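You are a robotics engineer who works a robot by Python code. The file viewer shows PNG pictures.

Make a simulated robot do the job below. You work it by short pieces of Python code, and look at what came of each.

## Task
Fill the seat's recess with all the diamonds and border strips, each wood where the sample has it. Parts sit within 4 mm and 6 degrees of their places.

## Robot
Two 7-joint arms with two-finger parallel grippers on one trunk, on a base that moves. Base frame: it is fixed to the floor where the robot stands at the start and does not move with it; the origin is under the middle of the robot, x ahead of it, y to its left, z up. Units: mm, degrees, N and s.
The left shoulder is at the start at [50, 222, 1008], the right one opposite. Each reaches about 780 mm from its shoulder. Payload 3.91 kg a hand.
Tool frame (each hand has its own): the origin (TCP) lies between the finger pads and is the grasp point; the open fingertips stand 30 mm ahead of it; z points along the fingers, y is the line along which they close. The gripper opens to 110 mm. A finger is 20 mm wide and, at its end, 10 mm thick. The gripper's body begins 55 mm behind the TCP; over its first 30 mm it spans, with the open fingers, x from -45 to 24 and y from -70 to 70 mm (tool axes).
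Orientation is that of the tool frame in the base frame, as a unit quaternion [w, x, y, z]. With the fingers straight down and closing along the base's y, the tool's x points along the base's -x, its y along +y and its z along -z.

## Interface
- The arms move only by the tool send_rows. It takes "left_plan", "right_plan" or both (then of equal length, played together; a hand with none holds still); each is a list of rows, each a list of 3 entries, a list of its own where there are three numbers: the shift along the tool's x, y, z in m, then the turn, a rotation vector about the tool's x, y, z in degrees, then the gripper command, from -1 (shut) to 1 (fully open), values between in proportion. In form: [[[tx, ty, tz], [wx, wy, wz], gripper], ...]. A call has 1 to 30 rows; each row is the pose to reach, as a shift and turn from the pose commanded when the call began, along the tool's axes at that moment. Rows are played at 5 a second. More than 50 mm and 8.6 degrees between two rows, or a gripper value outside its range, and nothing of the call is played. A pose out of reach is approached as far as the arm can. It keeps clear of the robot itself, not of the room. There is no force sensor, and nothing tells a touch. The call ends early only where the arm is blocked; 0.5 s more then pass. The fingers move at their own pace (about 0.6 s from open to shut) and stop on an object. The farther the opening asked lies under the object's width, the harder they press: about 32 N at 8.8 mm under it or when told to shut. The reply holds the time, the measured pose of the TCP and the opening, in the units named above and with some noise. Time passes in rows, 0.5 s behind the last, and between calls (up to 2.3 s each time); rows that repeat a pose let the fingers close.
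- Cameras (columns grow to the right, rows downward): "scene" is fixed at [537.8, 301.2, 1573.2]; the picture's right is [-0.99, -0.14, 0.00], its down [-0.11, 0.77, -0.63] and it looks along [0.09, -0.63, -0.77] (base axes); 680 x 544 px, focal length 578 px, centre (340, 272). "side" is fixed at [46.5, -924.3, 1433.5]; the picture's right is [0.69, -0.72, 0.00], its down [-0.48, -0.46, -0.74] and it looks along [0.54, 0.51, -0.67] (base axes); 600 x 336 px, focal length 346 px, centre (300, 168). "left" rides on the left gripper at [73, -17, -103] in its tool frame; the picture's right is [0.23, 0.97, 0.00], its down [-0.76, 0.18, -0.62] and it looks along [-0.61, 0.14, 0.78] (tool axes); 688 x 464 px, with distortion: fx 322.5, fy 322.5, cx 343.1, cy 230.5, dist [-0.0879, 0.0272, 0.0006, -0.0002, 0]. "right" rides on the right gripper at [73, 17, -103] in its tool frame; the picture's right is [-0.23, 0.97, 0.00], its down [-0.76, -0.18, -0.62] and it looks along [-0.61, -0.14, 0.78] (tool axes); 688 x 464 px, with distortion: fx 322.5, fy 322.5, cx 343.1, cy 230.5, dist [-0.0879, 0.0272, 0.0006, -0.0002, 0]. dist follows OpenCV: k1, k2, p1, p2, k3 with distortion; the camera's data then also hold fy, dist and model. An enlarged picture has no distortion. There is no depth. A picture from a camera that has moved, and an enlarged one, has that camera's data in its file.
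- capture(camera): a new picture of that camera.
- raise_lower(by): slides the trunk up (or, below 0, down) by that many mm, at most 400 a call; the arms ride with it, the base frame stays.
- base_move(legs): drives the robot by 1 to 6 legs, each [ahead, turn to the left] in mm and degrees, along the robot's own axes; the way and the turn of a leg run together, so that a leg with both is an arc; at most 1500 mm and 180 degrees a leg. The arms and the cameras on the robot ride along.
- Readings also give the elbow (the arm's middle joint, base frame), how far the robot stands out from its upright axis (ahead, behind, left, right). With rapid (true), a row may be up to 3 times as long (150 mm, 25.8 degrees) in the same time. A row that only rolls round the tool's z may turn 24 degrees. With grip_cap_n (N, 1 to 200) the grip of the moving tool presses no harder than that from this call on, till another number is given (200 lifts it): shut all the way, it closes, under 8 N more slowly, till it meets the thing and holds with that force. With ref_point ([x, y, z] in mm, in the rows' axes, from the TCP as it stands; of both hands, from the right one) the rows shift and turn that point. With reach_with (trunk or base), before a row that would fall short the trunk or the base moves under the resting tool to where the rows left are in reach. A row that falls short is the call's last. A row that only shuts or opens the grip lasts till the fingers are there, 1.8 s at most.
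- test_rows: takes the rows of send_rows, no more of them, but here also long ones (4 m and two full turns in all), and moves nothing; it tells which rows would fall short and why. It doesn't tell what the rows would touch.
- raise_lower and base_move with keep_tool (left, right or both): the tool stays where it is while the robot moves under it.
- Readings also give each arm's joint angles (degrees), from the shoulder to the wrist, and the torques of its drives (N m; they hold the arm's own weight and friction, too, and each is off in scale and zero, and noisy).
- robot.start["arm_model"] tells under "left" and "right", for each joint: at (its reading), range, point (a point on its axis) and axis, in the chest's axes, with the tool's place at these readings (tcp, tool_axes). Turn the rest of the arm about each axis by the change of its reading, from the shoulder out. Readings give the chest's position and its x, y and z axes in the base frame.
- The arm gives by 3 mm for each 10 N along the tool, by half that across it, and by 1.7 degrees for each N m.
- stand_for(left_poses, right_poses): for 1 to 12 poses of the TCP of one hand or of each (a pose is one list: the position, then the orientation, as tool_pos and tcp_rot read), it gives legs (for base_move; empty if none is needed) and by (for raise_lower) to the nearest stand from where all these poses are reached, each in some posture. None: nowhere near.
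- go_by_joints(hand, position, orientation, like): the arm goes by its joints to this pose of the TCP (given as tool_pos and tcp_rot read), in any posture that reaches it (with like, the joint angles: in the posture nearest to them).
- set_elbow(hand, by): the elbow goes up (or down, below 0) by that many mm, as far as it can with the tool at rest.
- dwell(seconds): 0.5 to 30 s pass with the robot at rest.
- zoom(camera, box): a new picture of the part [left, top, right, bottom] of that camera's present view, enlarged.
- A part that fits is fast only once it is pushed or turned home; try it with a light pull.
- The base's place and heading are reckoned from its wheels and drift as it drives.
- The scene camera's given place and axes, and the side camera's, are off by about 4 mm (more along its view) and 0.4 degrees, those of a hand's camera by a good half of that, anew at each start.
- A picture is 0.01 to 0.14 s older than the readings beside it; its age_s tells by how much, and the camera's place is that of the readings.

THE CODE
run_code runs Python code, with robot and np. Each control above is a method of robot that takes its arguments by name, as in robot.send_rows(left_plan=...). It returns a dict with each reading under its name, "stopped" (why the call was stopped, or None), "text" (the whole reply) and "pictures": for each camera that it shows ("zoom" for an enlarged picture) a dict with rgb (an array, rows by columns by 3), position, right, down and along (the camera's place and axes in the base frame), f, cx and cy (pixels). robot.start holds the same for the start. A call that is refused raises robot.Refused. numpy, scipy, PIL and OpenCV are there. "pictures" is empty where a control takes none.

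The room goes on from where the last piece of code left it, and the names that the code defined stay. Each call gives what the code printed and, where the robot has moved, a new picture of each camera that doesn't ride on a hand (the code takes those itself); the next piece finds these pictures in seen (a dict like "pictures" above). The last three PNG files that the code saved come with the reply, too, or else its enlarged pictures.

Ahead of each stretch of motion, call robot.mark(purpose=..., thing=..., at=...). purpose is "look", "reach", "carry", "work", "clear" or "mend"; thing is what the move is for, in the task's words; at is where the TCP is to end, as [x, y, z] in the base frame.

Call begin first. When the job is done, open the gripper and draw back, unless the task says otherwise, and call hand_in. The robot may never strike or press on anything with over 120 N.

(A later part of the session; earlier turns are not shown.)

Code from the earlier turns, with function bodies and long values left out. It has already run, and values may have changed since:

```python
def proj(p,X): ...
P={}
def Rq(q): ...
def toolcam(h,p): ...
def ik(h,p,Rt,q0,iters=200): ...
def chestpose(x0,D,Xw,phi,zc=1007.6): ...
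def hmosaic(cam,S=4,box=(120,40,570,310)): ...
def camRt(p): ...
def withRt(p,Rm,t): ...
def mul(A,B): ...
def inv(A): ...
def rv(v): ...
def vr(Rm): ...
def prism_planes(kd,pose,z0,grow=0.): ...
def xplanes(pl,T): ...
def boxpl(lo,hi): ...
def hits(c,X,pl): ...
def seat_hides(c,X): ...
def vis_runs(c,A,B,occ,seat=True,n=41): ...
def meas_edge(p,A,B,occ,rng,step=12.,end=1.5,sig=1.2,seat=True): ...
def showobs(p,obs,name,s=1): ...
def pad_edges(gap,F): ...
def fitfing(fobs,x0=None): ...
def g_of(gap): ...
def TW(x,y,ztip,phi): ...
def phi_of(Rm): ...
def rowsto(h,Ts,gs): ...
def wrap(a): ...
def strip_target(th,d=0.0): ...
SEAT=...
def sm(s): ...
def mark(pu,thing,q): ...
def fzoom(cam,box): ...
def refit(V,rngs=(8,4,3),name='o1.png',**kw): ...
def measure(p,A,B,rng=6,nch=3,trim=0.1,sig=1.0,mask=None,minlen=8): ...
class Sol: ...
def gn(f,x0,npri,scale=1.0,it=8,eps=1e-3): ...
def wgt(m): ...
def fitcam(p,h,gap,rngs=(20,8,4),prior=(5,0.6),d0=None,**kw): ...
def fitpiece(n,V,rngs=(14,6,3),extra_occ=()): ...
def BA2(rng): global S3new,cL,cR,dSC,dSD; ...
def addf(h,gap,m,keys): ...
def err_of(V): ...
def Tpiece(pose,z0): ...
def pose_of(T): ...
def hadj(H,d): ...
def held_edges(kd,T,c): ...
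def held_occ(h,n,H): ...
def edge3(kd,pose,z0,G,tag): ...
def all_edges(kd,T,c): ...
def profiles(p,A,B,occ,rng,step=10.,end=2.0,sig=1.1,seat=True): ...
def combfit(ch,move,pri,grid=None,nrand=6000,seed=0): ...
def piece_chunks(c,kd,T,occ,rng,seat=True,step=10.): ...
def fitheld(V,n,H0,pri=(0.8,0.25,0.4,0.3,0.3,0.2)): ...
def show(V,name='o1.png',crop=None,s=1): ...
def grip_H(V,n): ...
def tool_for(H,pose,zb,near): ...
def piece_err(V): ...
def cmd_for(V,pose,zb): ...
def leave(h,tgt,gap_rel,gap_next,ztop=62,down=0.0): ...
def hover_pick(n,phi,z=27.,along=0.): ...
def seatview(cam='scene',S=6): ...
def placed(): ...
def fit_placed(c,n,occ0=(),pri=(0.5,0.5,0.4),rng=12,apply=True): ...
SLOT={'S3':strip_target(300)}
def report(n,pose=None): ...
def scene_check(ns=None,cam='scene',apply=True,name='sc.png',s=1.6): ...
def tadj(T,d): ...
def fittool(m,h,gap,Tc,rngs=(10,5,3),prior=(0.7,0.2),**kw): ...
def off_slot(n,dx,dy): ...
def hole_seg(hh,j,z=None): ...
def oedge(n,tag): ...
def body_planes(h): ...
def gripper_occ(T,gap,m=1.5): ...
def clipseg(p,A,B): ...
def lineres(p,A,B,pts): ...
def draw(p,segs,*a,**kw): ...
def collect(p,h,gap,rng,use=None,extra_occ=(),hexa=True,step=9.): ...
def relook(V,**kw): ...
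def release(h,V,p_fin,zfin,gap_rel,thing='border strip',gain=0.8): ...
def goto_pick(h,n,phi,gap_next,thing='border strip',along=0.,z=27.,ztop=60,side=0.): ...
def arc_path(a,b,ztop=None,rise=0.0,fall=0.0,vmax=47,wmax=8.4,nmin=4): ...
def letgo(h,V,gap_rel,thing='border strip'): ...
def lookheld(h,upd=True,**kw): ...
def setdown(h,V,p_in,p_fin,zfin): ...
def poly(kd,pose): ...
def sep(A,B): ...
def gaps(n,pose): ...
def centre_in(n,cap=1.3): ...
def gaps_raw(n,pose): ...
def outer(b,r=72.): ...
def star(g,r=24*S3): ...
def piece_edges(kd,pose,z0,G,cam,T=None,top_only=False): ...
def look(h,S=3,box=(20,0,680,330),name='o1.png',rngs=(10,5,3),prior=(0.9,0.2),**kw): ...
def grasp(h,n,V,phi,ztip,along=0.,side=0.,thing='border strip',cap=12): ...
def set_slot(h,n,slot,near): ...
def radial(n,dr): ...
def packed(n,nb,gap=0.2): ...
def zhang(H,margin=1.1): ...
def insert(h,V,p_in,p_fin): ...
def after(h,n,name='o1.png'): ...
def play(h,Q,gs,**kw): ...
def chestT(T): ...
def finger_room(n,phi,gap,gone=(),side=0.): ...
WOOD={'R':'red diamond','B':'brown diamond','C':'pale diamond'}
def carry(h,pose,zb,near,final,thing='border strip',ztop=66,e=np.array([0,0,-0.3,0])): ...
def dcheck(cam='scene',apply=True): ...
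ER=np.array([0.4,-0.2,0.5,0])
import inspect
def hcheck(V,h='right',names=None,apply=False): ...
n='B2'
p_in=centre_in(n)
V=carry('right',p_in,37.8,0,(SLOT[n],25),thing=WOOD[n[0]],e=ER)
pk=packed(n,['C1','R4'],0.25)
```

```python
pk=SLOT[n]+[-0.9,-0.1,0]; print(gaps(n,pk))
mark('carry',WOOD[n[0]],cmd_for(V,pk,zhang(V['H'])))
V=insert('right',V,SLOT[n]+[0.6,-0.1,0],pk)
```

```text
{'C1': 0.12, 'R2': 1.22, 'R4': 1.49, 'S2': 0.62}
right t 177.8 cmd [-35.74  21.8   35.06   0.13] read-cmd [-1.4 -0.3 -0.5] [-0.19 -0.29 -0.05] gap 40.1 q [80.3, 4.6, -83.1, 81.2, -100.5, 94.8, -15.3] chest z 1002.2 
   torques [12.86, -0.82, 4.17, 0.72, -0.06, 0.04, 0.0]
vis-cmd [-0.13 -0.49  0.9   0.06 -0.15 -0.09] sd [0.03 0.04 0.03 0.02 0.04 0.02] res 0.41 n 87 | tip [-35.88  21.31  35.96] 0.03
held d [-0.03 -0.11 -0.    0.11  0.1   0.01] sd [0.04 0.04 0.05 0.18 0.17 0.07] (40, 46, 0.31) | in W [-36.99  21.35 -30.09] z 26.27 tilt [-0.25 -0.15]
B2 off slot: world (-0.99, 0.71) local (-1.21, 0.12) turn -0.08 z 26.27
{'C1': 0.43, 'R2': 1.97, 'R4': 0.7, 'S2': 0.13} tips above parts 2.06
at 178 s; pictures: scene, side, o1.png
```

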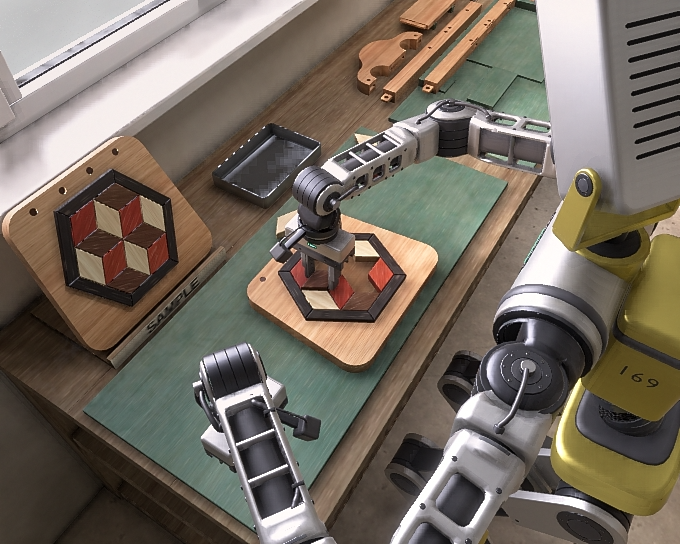

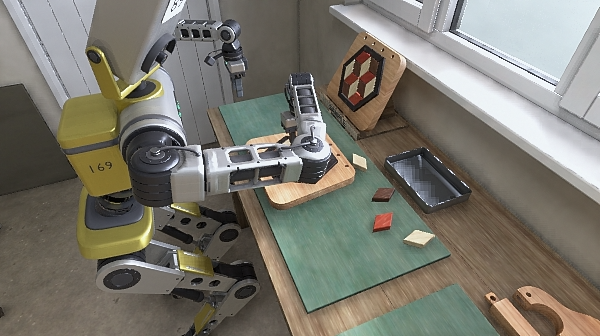

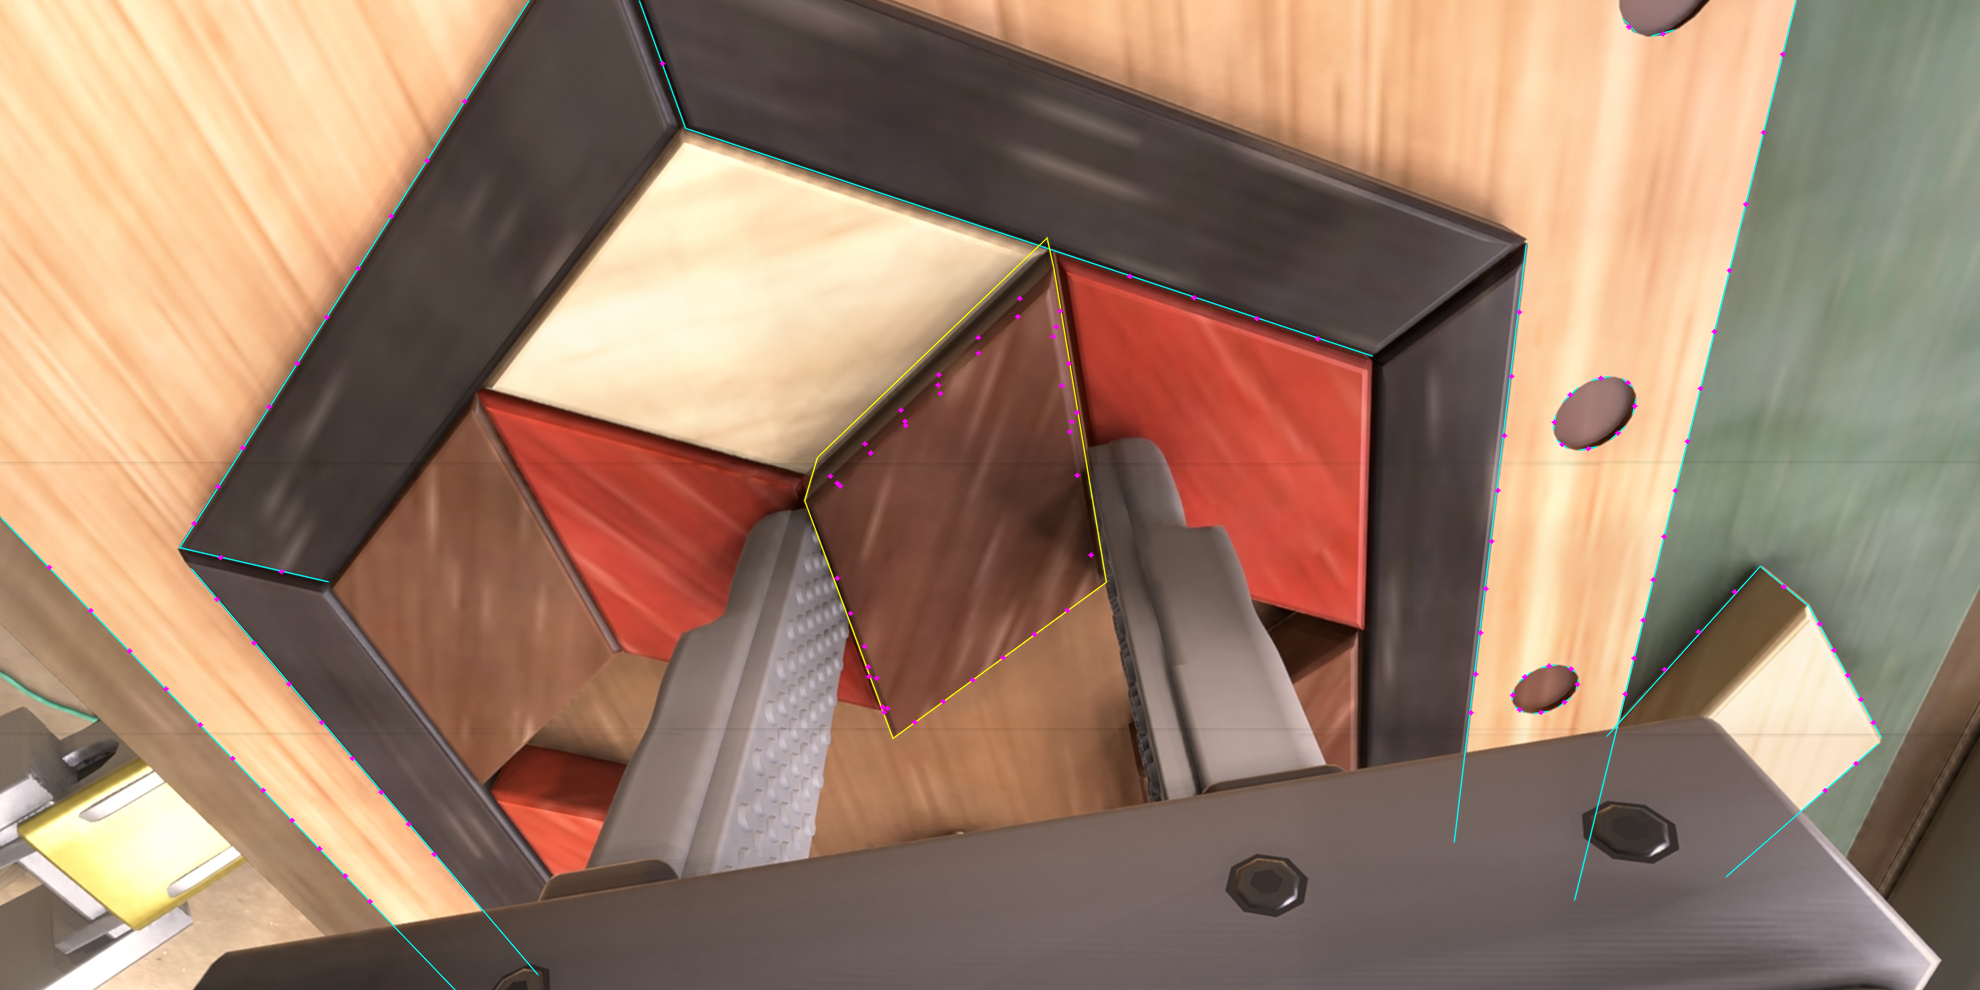

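```python
print(P['C3'])
for off in(-30,30):
  for gp in(47,48,50,54):
    print(off,gp,[(sd_,finger_room('C3',P['C3'][2]+off,gp,side=sd_)) for sd_ in(-1.5,0,1.5,2.5)])
print(SEAT)
```

```text
[ 68.40336752 173.00867037   2.04716543]
-30 47 [(-1.5, ('seat', np.float64(1.7))), (0, ('seat', np.float64(3.0))), (1.5, ('seat', np.float64(4.4))), (2.5, ('seat', np.float64(5.3)))]
-30 48 [(-1.5, ('seat', np.float64(1.3))), (0, ('seat', np.float64(2.6))), (1.5, ('seat', np.float64(3.9))), (2.5, ('seat', np.float64(4.8)))]
-30 50 [(-1.5, ('seat', np.float64(0.4))), (0, ('seat', np.float64(1.7))), (1.5, ('seat', np.float64(3.0))), (2.5, ('seat', np.float64(3.9)))]
-30 54 [(-1.5, ('seat', np.float64(-1.4))), (0, ('seat', np.float64(-0.0))), (1.5, ('seat', np.float64(1.3))), (2.5, ('seat', np.float64(2.2)))]
30 47 [(-1.5, ('seat', np.float64(2.4))), (0, ('seat', np.float64(3.7))), (1.5, ('seat', np.float64(4.9))), (2.5, ('seat', np.float64(5.8)))]
30 48 [(-1.5, ('seat', np.float64(2.0))), (0, ('seat', np.float64(3.2))), (1.5, ('seat', np.float64(4.5))), (2.5, ('seat', np.float64(5.4)))]
30 50 [(-1.5, ('seat', np.float64(1.1))), (0, ('seat', np.float64(2.4))), (1.5, ('seat', np.float64(3.7))), (2.5, ('seat', np.float64(4.5)))]
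30 54 [(-1.5, ('seat', np.float64(-0.6))), (0, ('seat', np.float64(0.7))), (1.5, ('seat', np.float64(2.0))), (2.5, ('seat', np.float64(2.8)))]
{'back': [array([ 94.99999995, 134.82038299]), array([-94.99999931, 134.77520095])], 'front': [array([-110.00000009, -134.75406212]), array([ 110.00000012, -134.78025393])], 'L': [array([-135.07380426,   99.78925833]), array([-153.44390364,  -90.04828269])], 'R': [array([153.48929807, -90.04433693]), array([135.23574542,  99.8033721 ])]}
at 178 s; pictures: none, as the robot has not moved
```

```python
c_=V['cam']; T_=V['T']
def ray_tool(u,v):
    d=np.array(c_['along'])+np.array(c_['right'])*(u-c_['cx'])/c_['f']+np.array(c_['down'])*(v-c_['cy'])/c_['f']
    return T_[0].T@(np.array(c_['position'])-T_[1]),T_[0].T@d
print(c_.keys(), V['gap'])
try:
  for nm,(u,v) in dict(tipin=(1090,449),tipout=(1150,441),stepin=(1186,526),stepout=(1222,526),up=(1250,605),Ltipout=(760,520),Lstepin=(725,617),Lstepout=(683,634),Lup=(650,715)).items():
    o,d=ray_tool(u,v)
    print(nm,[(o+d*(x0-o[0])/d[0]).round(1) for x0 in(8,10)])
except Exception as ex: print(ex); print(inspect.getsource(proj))
```

```text
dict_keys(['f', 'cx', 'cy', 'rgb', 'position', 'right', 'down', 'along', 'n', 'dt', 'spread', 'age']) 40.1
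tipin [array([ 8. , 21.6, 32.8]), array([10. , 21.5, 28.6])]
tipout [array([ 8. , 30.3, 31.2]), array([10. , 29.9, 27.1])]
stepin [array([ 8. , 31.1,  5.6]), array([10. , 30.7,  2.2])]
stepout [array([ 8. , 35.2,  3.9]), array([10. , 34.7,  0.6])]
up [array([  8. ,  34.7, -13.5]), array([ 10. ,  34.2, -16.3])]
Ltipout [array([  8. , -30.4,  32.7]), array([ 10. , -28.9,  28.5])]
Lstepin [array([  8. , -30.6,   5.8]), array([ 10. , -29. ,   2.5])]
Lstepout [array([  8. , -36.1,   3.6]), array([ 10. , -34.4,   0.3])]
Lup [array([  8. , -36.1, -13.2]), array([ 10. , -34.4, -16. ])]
at 178 s; pictures: none, as the robot has not moved
```

```python
pk=SLOT[n]+[-0.9,0.2,0]
release('right',V,pk,zhang(V['H'])+0.3,50,thing=WOOD[n[0]],gain=0.9)
n='C3'
V=goto_pick('right',n,P[n][2]-30,50,thing=WOOD[n[0]],z=30,side=1.5); c=dcheck(apply=False)
```

```text
right t 178.5 cmd [-35.64  21.35  34.47   0.2 ] read-cmd [-1.2  1.  -1.1] [-0.03 -0.25 -0.12] gap 50.5 q [80.2, 4.6, -83.2, 81.2, -100.7, 94.7, -15.3] chest z 1002.2 
   torques [12.01, -0.58, 4.06, 0.57, -0.15, -0.02, 0.0]
right t 181.1 cmd [ 69.11 174.33  30.   -27.95] read-cmd [-0.7  0.4  1.7] [ 0.16 -0.17  0.03] gap 50.5 q [83.5, 2.4, -81.4, 40.0, -100.7, 90.3, -26.0] chest z 1002.2 
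   torques [15.15, -0.74, 2.8, 0.48, -0.11, -0.03, -0.02]
vis-cmd [ 0.82 -1.01  1.53  0.2  -0.31 -0.19] sd [0.1  0.07 0.17 0.13 0.14 0.08] res 0.61 n 44 | tip [ 69.93 173.32  31.53] -28.14
C3 [ 68.37 173.05   1.61] res 0.64 22 [0.05 0.03 0.08]
moved by [-0.03  0.05 -0.44]
seat edges px [('back', -0.0), ('front', -0.3), ('L', -0.1), ('R', -0.1)]
C1 off slot: world (-0.40, 0.66) local (0.66, 0.40) turn -0.01 | d [ 0.17  0.2  -0.06] (37, 42, 0.49)
C2 off slot: world (-0.52, 0.35) local (0.35, 0.52) turn 0.74 | d [-0.05  0.26  0.02] (57, 61, 0.64)
B2 off slot: world (-0.86, 0.81) local (-1.15, 0.27) turn -0.08 | d [ 0.05  0.56 -0.07] (42, 45, 0.8)
B3 off slot: world (0.10, 0.27) local (-0.05, 0.28) turn 0.91 | d [0.01 0.04 0.29] (58, 61, 0.58)
B4 off slot: world (-0.18, -0.70) local (0.19, -0.70) turn 0.03 | d [ 0.64 -0.64  0.12] (42, 42, 0.53)
R2 off slot: world (-0.49, -0.71) local (-0.78, -0.37) turn 0.43 | d [0.03 0.07 0.15] (50, 55, 0.67)
R3 off slot: world (0.32, 0.68) local (0.62, 0.42) turn 0.32 | d [-0.05  0.07  0.18] (59, 65, 0.51)
R4 off slot: world (0.62, 0.42) local (0.75, 0.05) turn 0.99 | d [ 0.27 -0.28  1.08] (58, 60, 0.81)
S1 off slot: world (2.12, 0.55) local (-0.59, -2.11) turn 0.03 | d [ 2.18 -0.06  0.01] (54, 67, 0.76)
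S3 off slot: world (0.76, -0.87) local (1.14, 0.22) turn 0.02 | d [ 0.67 -0.8  -0.16] (45, 53, 0.21)
at 181 s; pictures: scene, side, o1.png, sc.png
```

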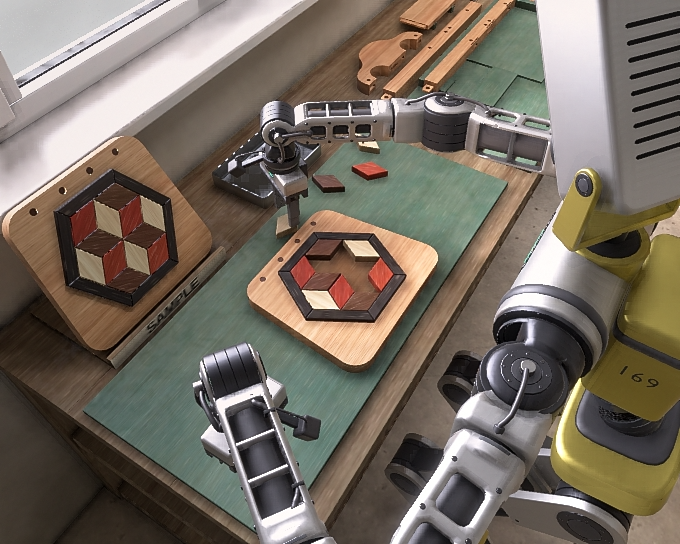

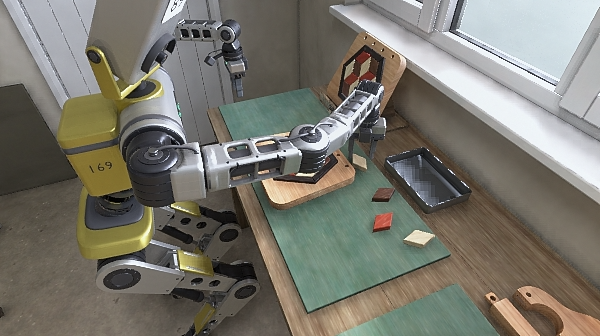

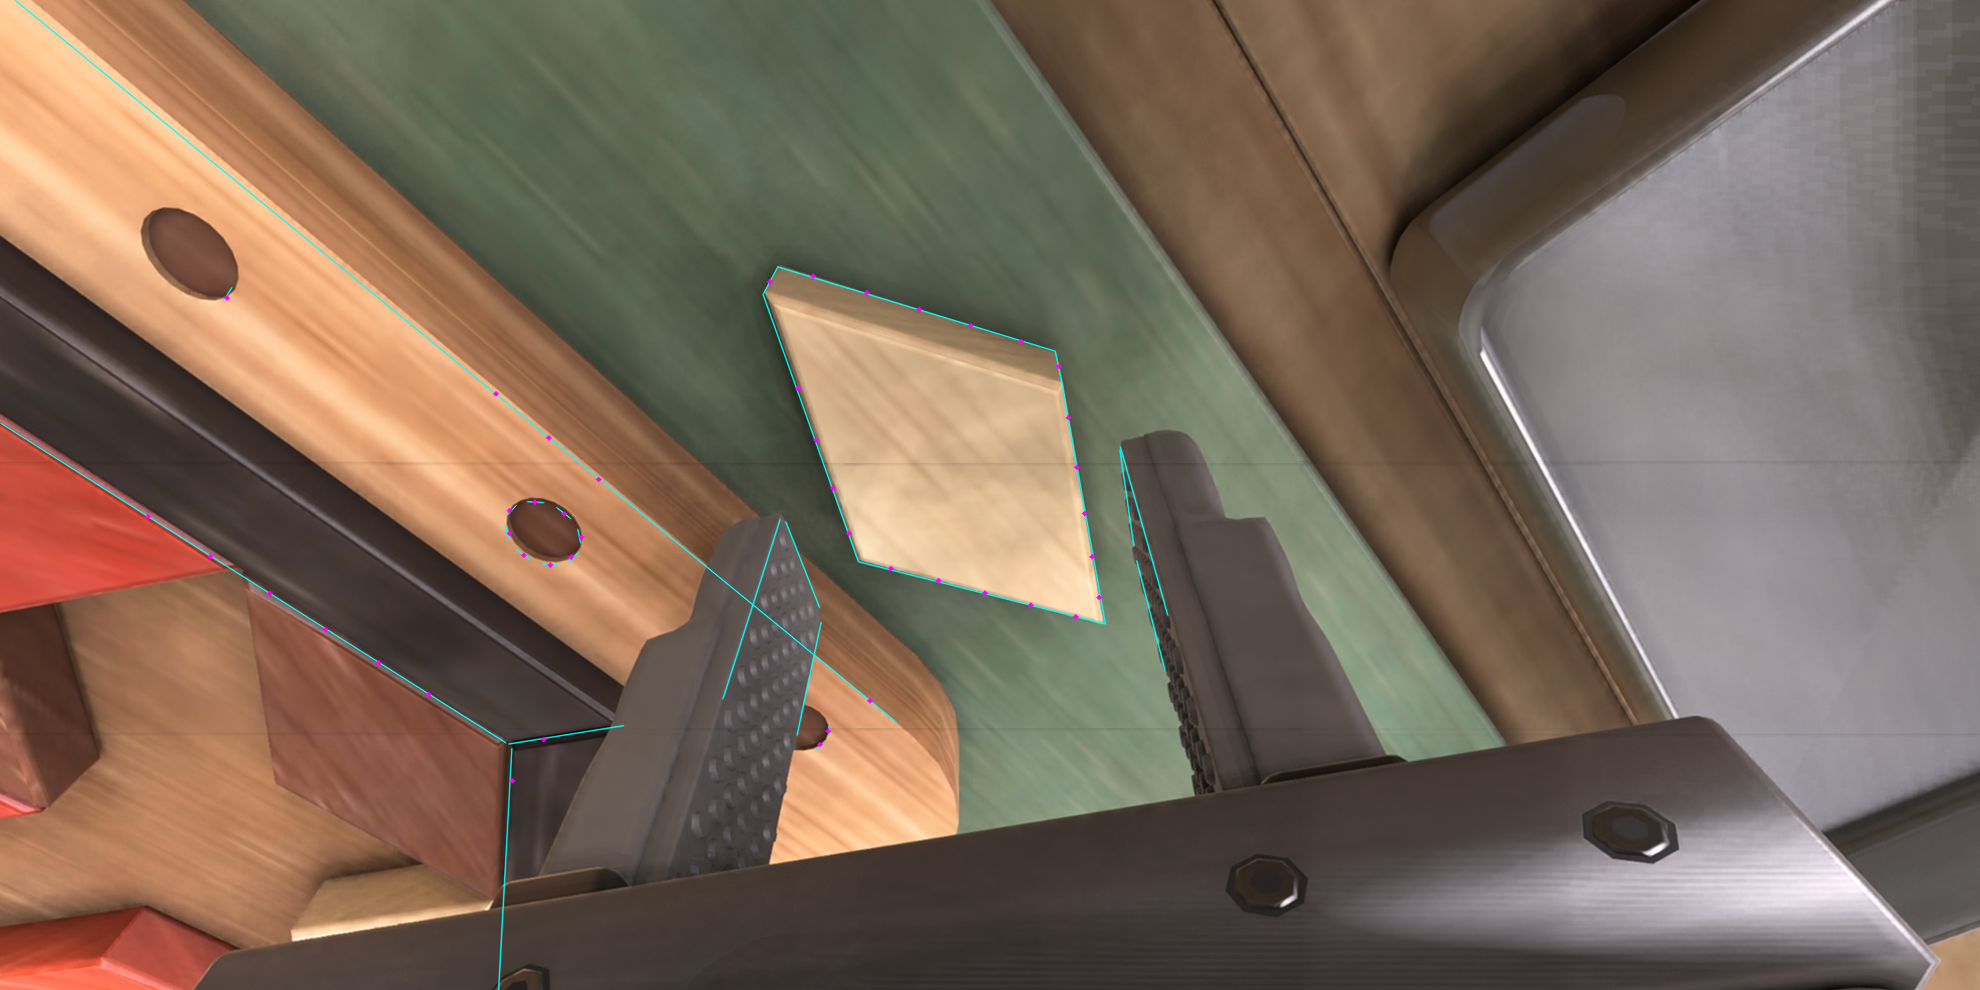

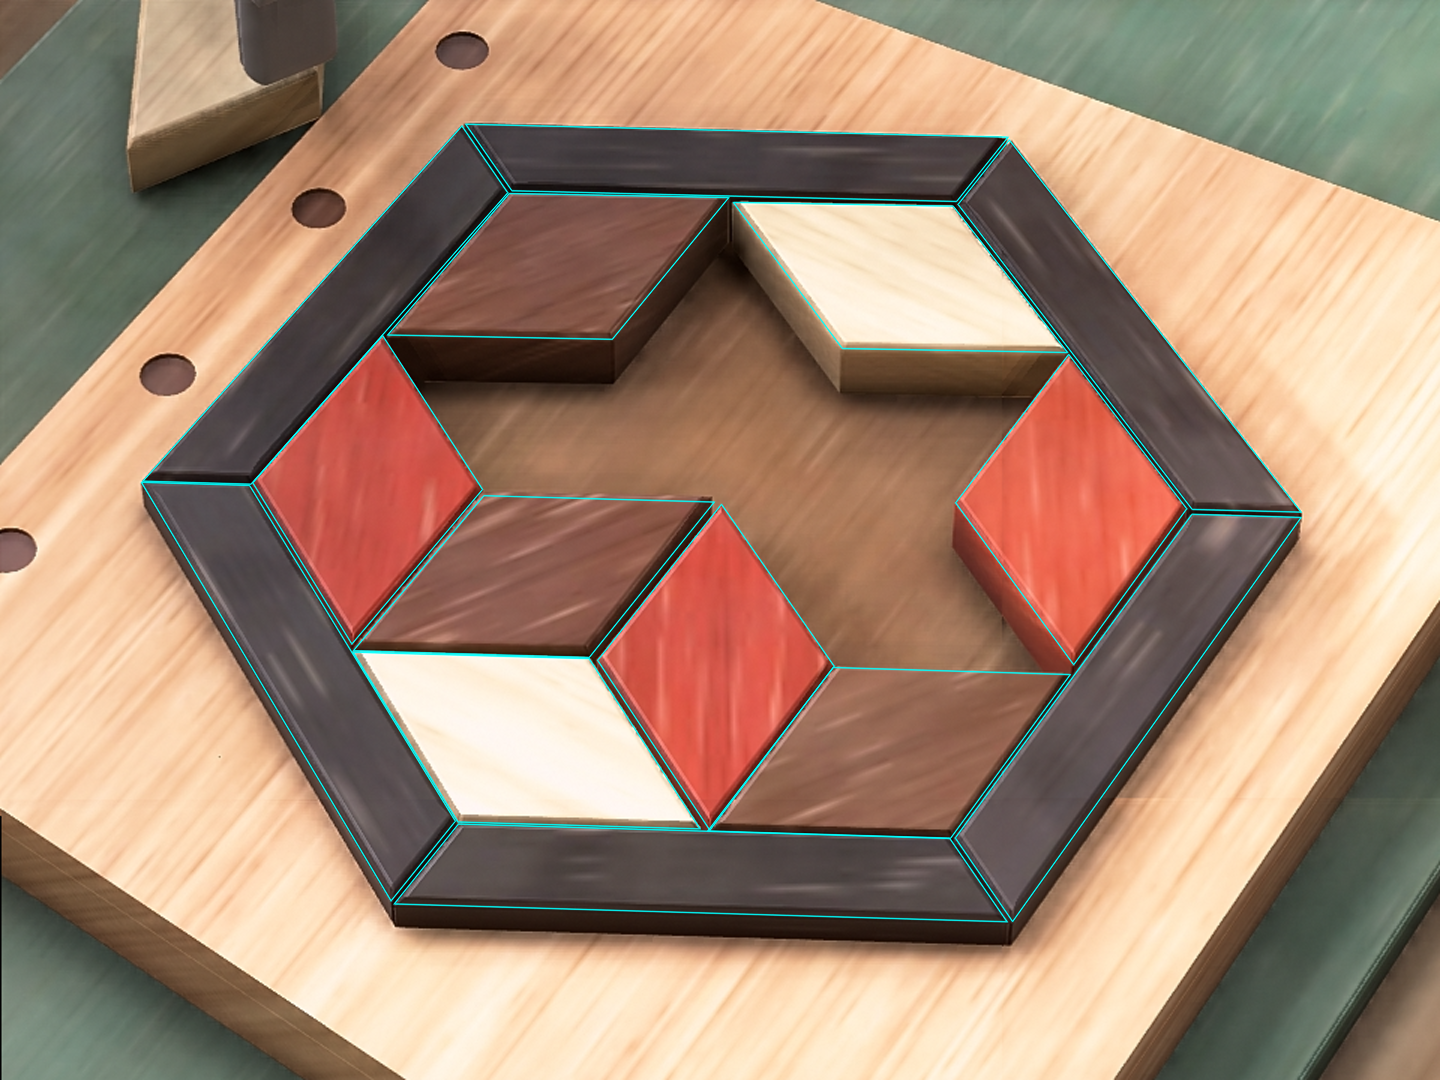

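```python
P['B2']=P['B2']+[0.05,0.5,0]
V=grasp('right',n,V,P[n][2]-30,10.0,side=1.0,thing=WOOD[n[0]]); set_slot('right',n,star(90),60)
p_in=centre_in(n)
V=carry('right',p_in,37.8,60,(SLOT[n],25),thing=WOOD[n[0]],e=ER); print(gaps(n,pose_of(mul(V['T'],V['H'])))); hcheck(V); pk=packed(n,['B3','R4'],0.25)
```

```text
right t 183.5 cmd [ 68.03 174.94   8.47 -28.2 ] read-cmd [-0.8 -1.2  0.6] [ 0.    0.   -0.19] gap 40.7 q [81.6, 1.6, -82.1, 38.4, -101.3, 88.0, -26.1] chest z 1002.2 
   torques [15.16, -0.37, 2.48, 0.68, -0.1, 0.03, -0.02]
vis-cmd [ 0.26  0.54  1.34 -0.18 -0.09 -0.13] sd [0.15 0.25 0.32 0.14 0.15 0.15] res 0.56 n 18 | tip [ 68.29 175.49   9.81] -28.33
held d [-0.03  0.11  0.07  0.22 -0.29 -0.11] sd [0.06 0.04 0.13 0.17 0.14 0.09] (57, 61, 0.45) | in W [ 68.42 175.46   1.78] z -0.26 tilt [-0.24  0.5 ]
H [-0.1   0.06 40.07]
slot [ 0.   41.57 90.  ] hand 59.9
entry C3 off slot: world (-0.10, -0.38) local (-0.38, 0.10) turn 0.00 {'B2': 0.79, 'B3': 0.79, 'R2': 1.61, 'R4': 0.79, 'S4': 1.51}
17 rows; every row is in reach
right t 187.5 cmd [-0.5  41.28 47.37 59.89] read-cmd [ 0.3 -0.1 -1.4] [-0.12 -0.11  0.01] gap 40.7 q [83.5, 10.2, -84.5, 82.1, -96.9, 93.6, -79.5] chest z 1002.2 
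   torques [12.65, -0.36, 4.16, 0.04, -0.15, -0.05, 0.02]
vis-cmd [ 0.39 -0.5   0.43 -0.1  -0.06  0.07] sd [0.08 0.1  0.05 0.06 0.05 0.04] res 0.46 n 67 | tip [-0.11 40.77 47.8 ] 59.96
held d [-0.19 -0.01  0.   -0.07  0.44  0.11] sd [0.04 0.04 0.05 0.17 0.16 0.09] (53, 57, 0.57) | in W [-6.000e-02  4.095e+01  8.996e+01] z 37.73 tilt [-0.11  0.31]
C3 off slot: world (-0.06, -0.62) local (-0.62, 0.06) turn -0.04 z 37.73
{'B2': 0.69, 'B3': 0.85, 'R2': 1.51, 'R4': 0.97, 'S4': 1.75}
C1 off slot: world (-0.63, 0.62) local (0.62, 0.63) turn -0.10 | d [-0.06  0.17 -0.15] sd [0.05 0.07 0.12] (19, 19, 0.39)
C2 off slot: world (-0.74, 0.07) local (0.07, 0.74) turn 0.67 | d [-0.27 -0.02 -0.05] sd [0.04 0.06 0.13] (35, 42, 0.54)
B2 off slot: world (-0.66, 1.02) local (-1.08, 0.56) turn 0.39 | d [0.2  0.27 0.4 ] sd [0.03 0.02 0.05] (62, 67, 0.53)
B3 hidden
B4 hidden
R2 off slot: world (-0.73, -0.49) local (-0.88, -0.06) turn 0.08 | d [-0.21  0.3  -0.2 ] sd [0.06 0.04 0.13] (24, 24, 0.21)
R3 off slot: world (0.12, 0.86) local (0.54, 0.68) turn -0.02 | d [-0.25  0.25 -0.16] sd [0.05 0.03 0.11] (33, 37, 0.7)
R4 off slot: world (-0.21, 0.44) local (0.04, 0.49) turn 0.18 | d [-0.57 -0.26  0.27] sd [0.05 0.05 0.14] (30, 32, 0.61)
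packed C3 off slot: world (-0.11, 0.70) local (0.70, 0.11) turn 0.00 {'B2': 1.32, 'B3': 0.25, 'R2': 2.35, 'R4': 0.25, 'S4': 0.43}
at 188 s; pictures: scene, side, o2.png, o1.png
```

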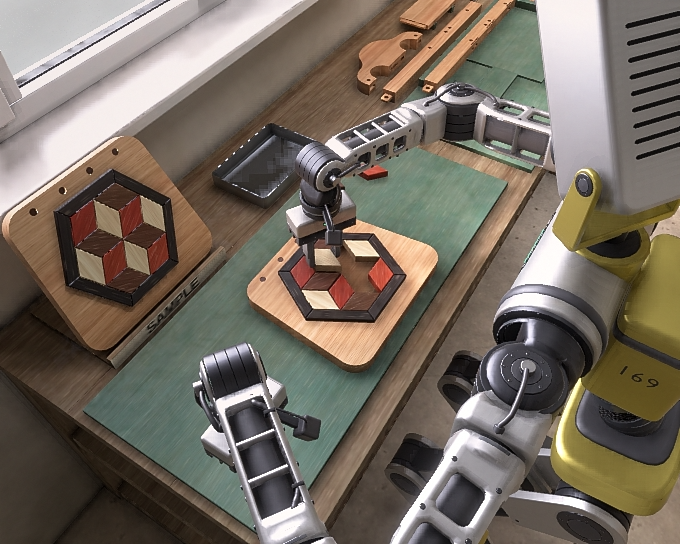

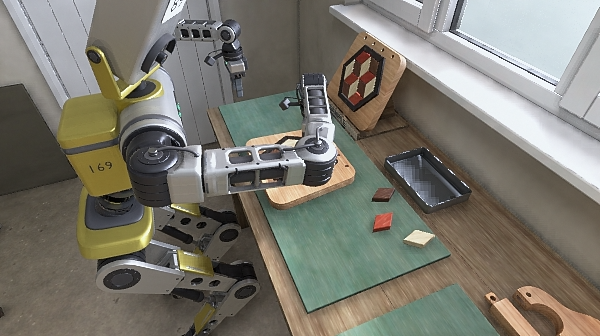

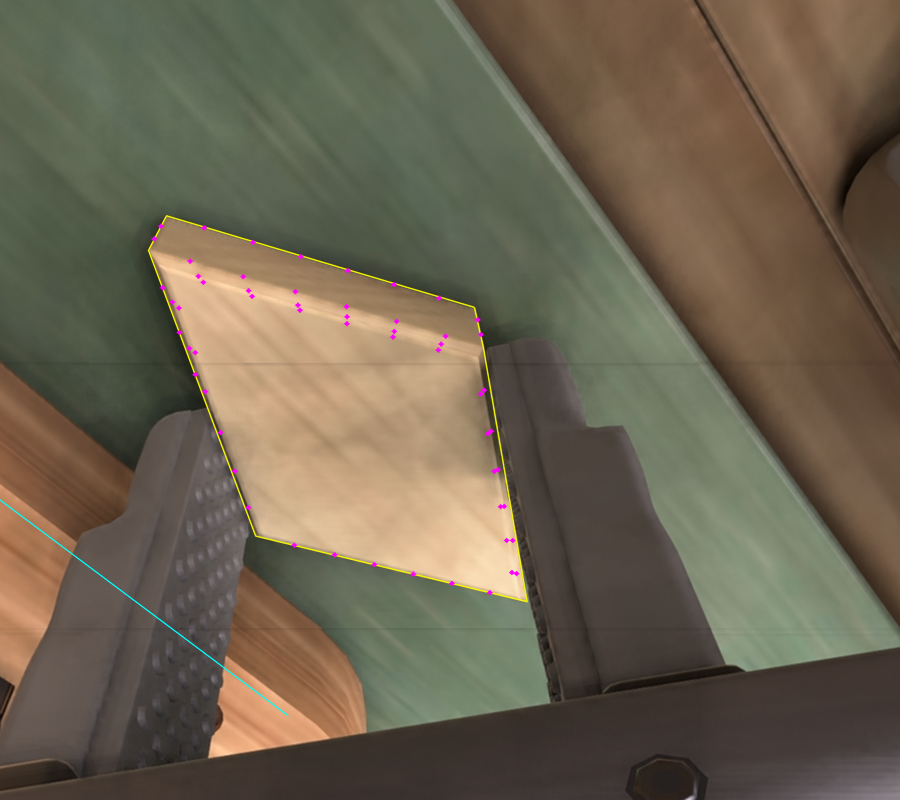

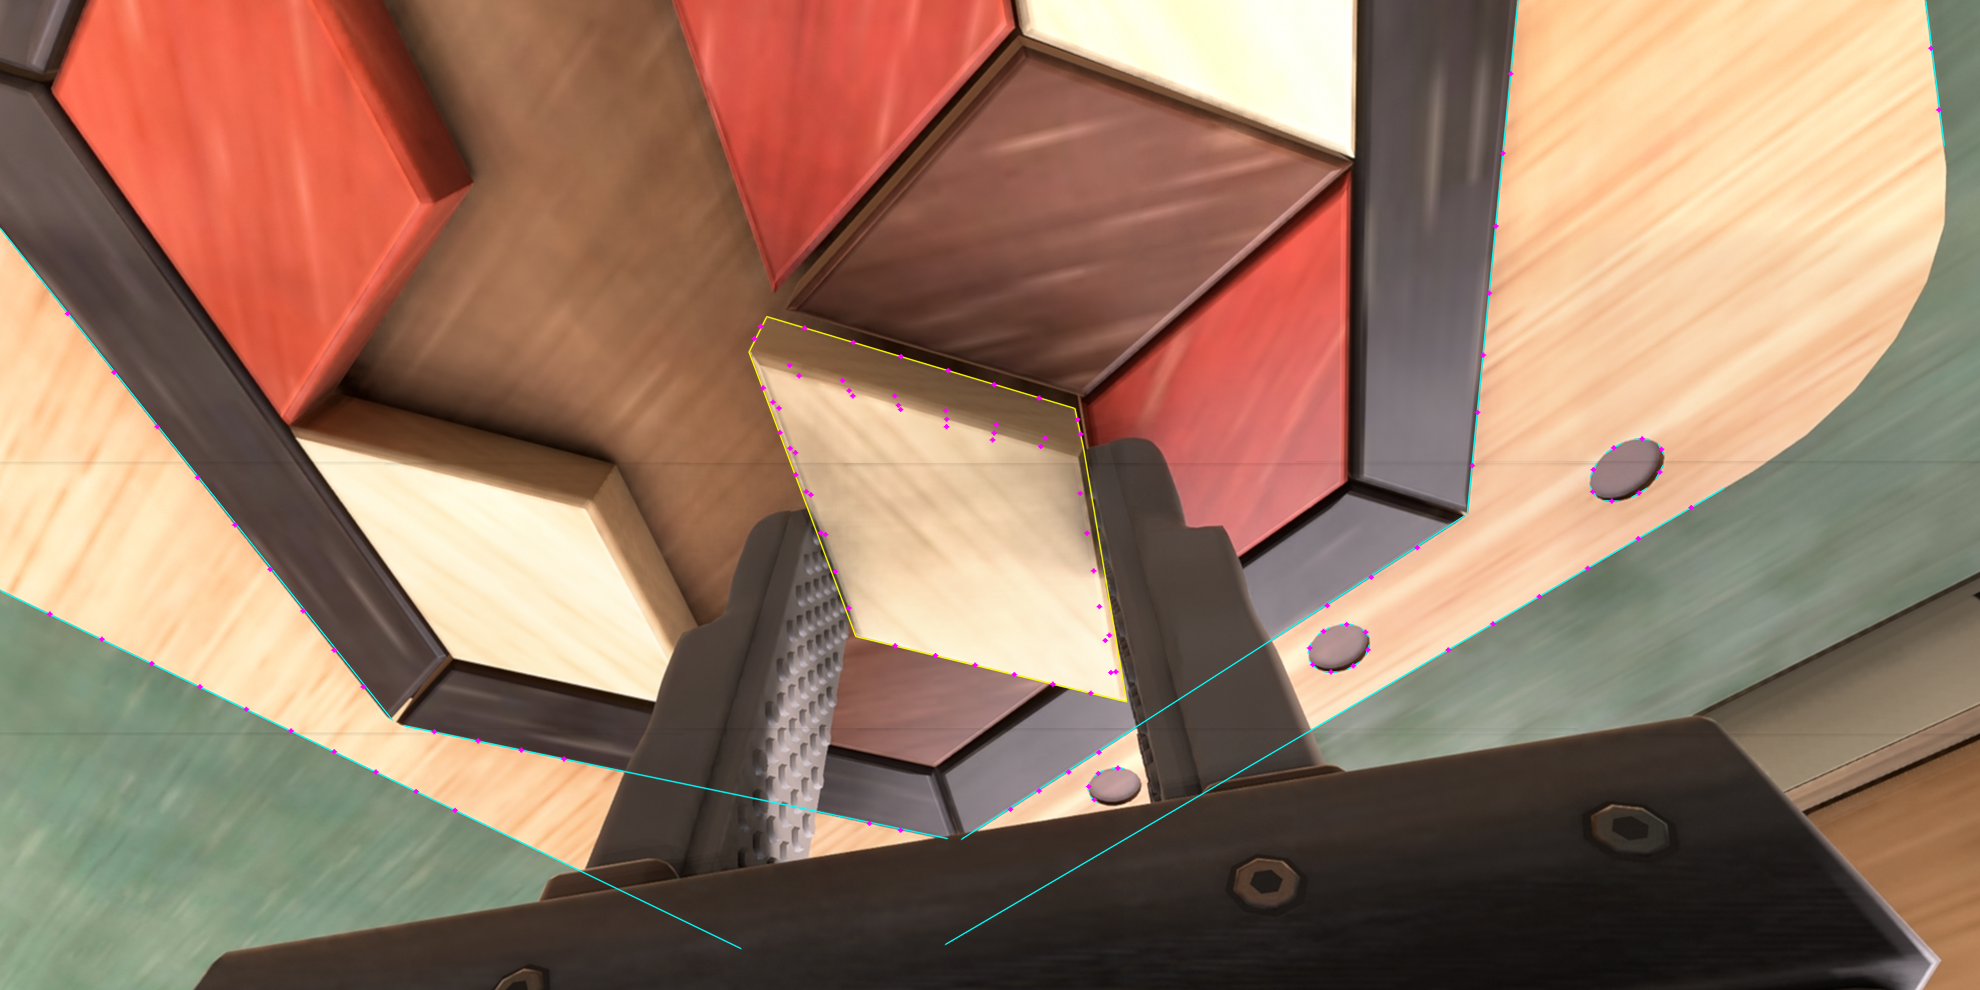

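```python
P['B2']=P['B2']+[0.3,0.1,0.3]; P['R4']=P['R4']+[-0.15,-0.15,0.2]
pk=SLOT[n]+[-0.3,0.5,0]; print(gaps(n,pk))
mark('carry',WOOD[n[0]],cmd_for(V,pk,zhang(V['H'])))
V=insert('right',V,SLOT[n]+[-0.05,-0.3,0],pk)
```

```text
{'B2': 0.57, 'B3': 0.52, 'R2': 2.16, 'R4': 0.26, 'S4': 0.63}
right t 188.7 cmd [-0.73 42.38 34.57 59.93] read-cmd [ 0.2 -0.9  0.7] [-0.12 -0.11 -0.18] gap 40.7 q [82.4, 10.0, -85.4, 81.4, -97.8, 92.4, -79.7] chest z 1002.2 
   torques [12.56, -0.1, 4.34, 0.62, -0.17, -0.06, 0.02]
vis-cmd [ 0.32 -0.03  0.52 -0.2  -0.14 -0.08] sd [0.07 0.12 0.06 0.06 0.05 0.05] res 0.28 n 48 | tip [-0.41 42.35 35.09] 59.85
held d [ 0.25 -0.04 -0.01  0.   -0.51  0.08] sd [0.05 0.04 0.05 0.18 0.16 0.1 ] (43, 48, 0.58) | in W [-0.37 42.38 89.77] z 25.03 tilt [-0.45 -0.04]
C3 off slot: world (-0.35, 0.94) local (0.94, 0.35) turn -0.15 z 25.02
{'B2': 0.66, 'B3': 0.24, 'R2': 2.6, 'R4': -0.03, 'S4': 0.19} tips above parts 1.19
at 189 s; pictures: scene, side, o1.png
```

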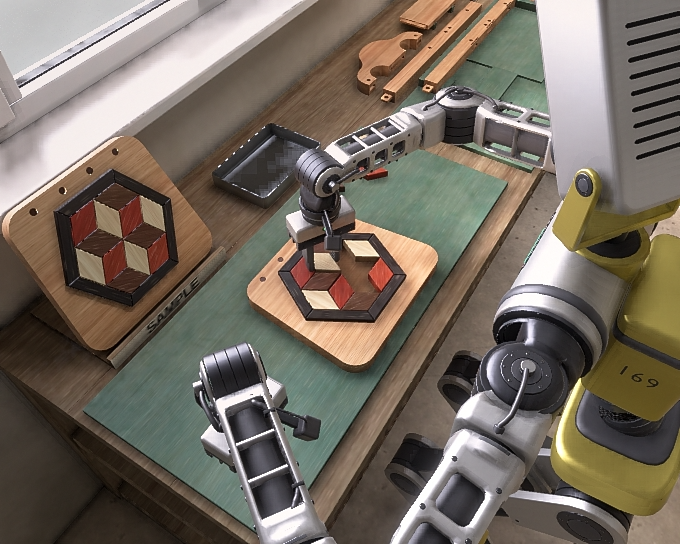

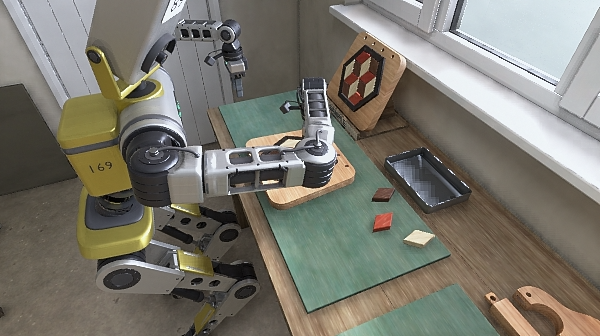

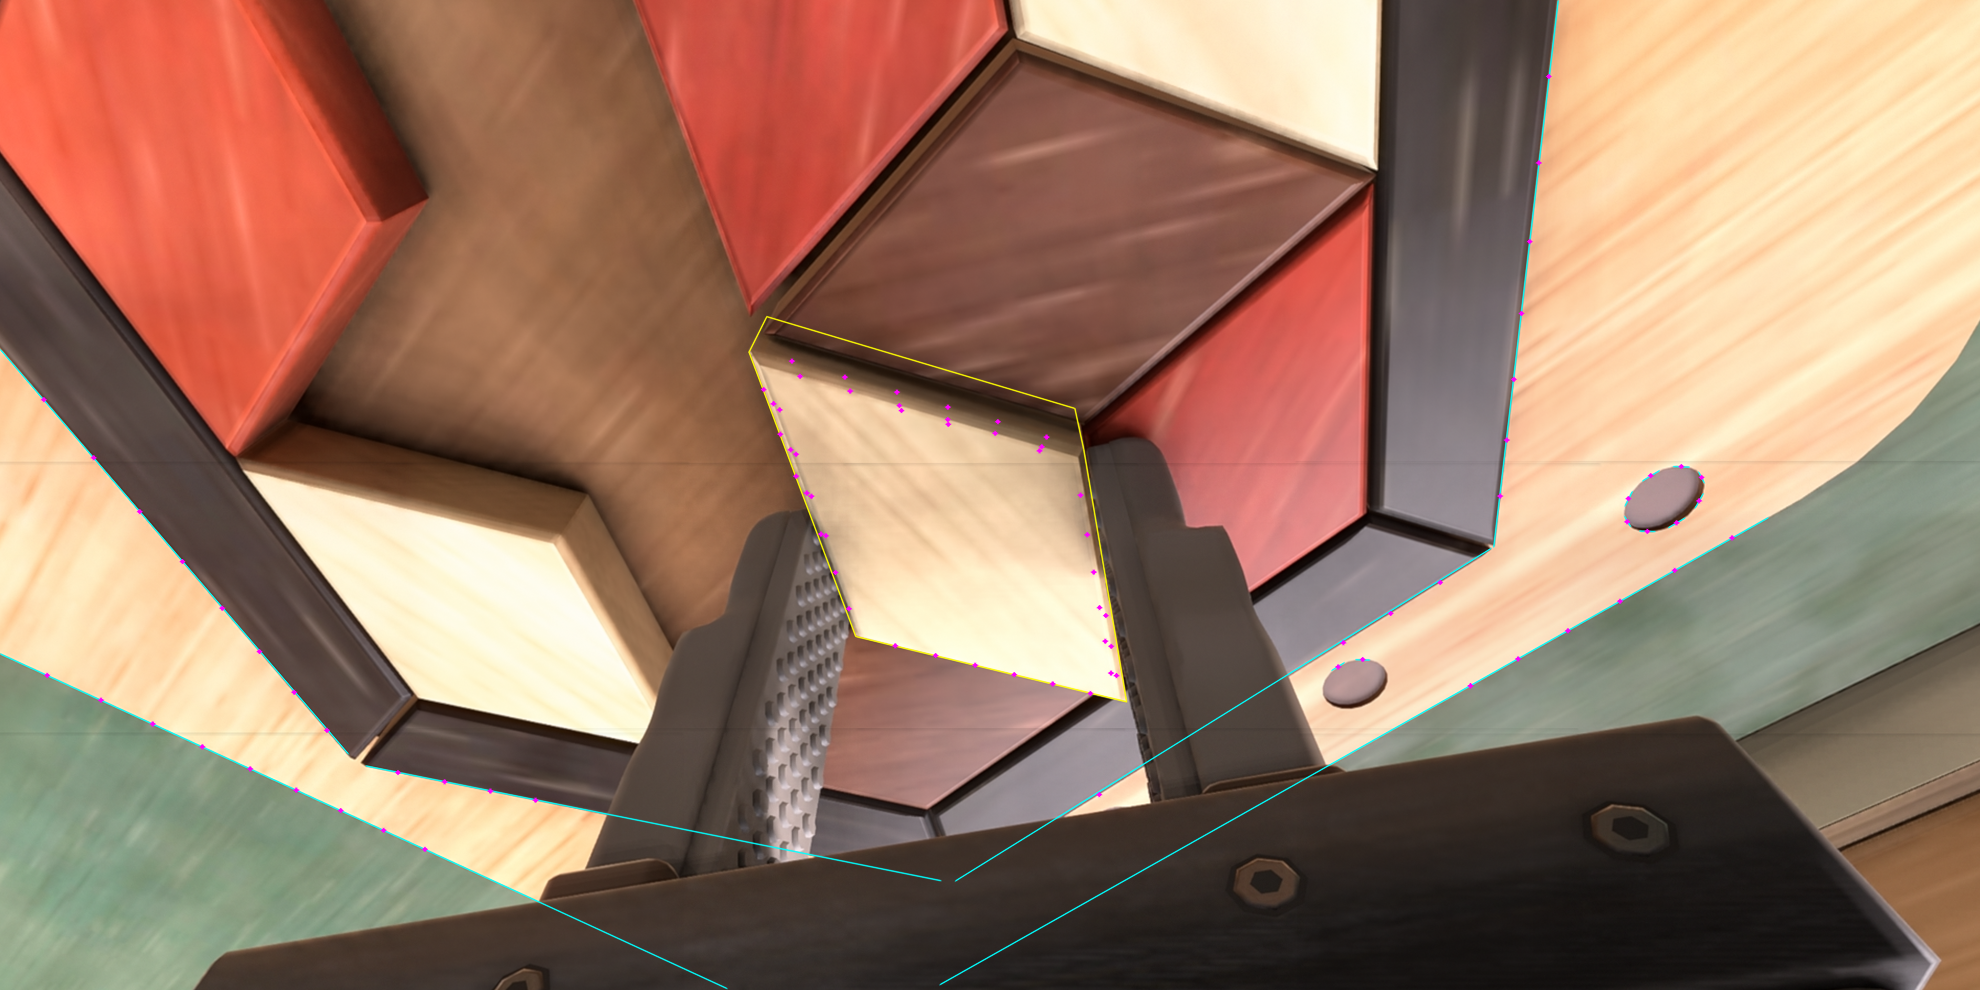

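```python
pk=SLOT[n]+[-0.35,0.75,-0.1]
release('right',V,pk,zhang(V['H']),50,thing=WOOD[n[0]],gain=0.9)
n='R1'; print(finger_room(n,P[n][2]-30,54))
V=goto_pick('right',n,P[n][2]-30,54,thing=WOOD[n[0]],z=26); c=dcheck(apply=False)
```

```text
right t 189.6 cmd [-0.72 42.17 34.49 59.97] read-cmd [-0.   0.3  0.6] [-0.13 -0.22 -0.33] gap 49.6 q [82.4, 9.9, -85.4, 81.5, -97.9, 92.3, -79.5] chest z 1002.2 
   torques [12.51, -0.68, 4.25, 0.4, -0.05, 0.04, 0.0]
('C4', np.float64(32.8))
right t 192.7 cmd [298.   113.3   26.    80.31] read-cmd [ 0.7  0.  -1.2] [ 0.13 -0.1  -0.13] gap 53.8 q [81.3, 44.5, -83.1, 75.7, -96.4, 89.2, -140.2] chest z 1002.2 
   torques [12.1, 0.55, 3.9, 0.14, -0.14, -0.04, -0.03]
vis-cmd [ 0.37 -0.61  1.07 -0.01  0.13 -0.11] sd [0.07 0.09 0.18 0.14 0.1  0.06] res 0.26 n 38 | tip [298.37 112.69  27.07] 80.2
R1 [297.98 113.29 110.44] res 0.2 22 [0.03 0.04 0.08]
moved by [-0.02 -0.01  0.13]
seat edges px [('back', -0.0), ('front', -0.3), ('L', -0.1), ('R', -0.0)]
C1 off slot: world (-0.39, 0.65) local (0.65, 0.39) turn -0.00 | d [ 0.17  0.19 -0.06] (37, 42, 0.49)
C2 off slot: world (-0.50, 0.35) local (0.35, 0.50) turn 0.73 | d [-0.03  0.26  0.02] (58, 61, 0.6)
C3 off slot: world (-0.57, 0.39) local (0.39, 0.57) turn -0.18 | d [-0.22 -0.38 -0.07] (35, 40, 0.45)
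B2 off slot: world (-0.49, 0.61) local (-0.73, 0.29) turn -0.22 | d [ 0.07 -0.24 -0.51] (45, 45, 0.43)
B3 off slot: world (0.44, 0.37) local (0.19, 0.54) turn 0.42 | d [ 0.35  0.15 -0.19] (46, 51, 0.72)
B4 off slot: world (-0.25, -0.67) local (0.12, -0.70) turn -0.01 | d [ 0.58 -0.61  0.09] (42, 42, 0.6)
R2 off slot: world (-0.48, -0.70) local (-0.76, -0.37) turn 0.40 | d [0.04 0.09 0.12] (50, 55, 0.6)
R3 off slot: world (0.35, 0.70) local (0.65, 0.44) turn 0.31 | d [-0.03  0.1   0.17] (58, 65, 0.49)
R4 off slot: world (-0.04, 0.70) local (0.32, 0.63) turn -0.16 | d [-0.25  0.15 -0.28] (51, 55, 0.73)
S1 off slot: world (2.11, 0.50) local (-0.62, -2.08) turn 0.04 | d [ 2.18 -0.1   0.02] (53, 67, 0.75)
S2 off slot: world (0.99, -0.61) local (-0.03, -1.16) turn 0.02 | d [ 0.74 -1.06  0.12] (74, 84, 0.92)
S3 off slot: world (0.69, -0.78) local (1.02, 0.20) turn 0.04 | d [ 0.6  -0.71 -0.14] (46, 53, 0.27)
at 193 s; pictures: scene, side, o1.png, sc.png
```

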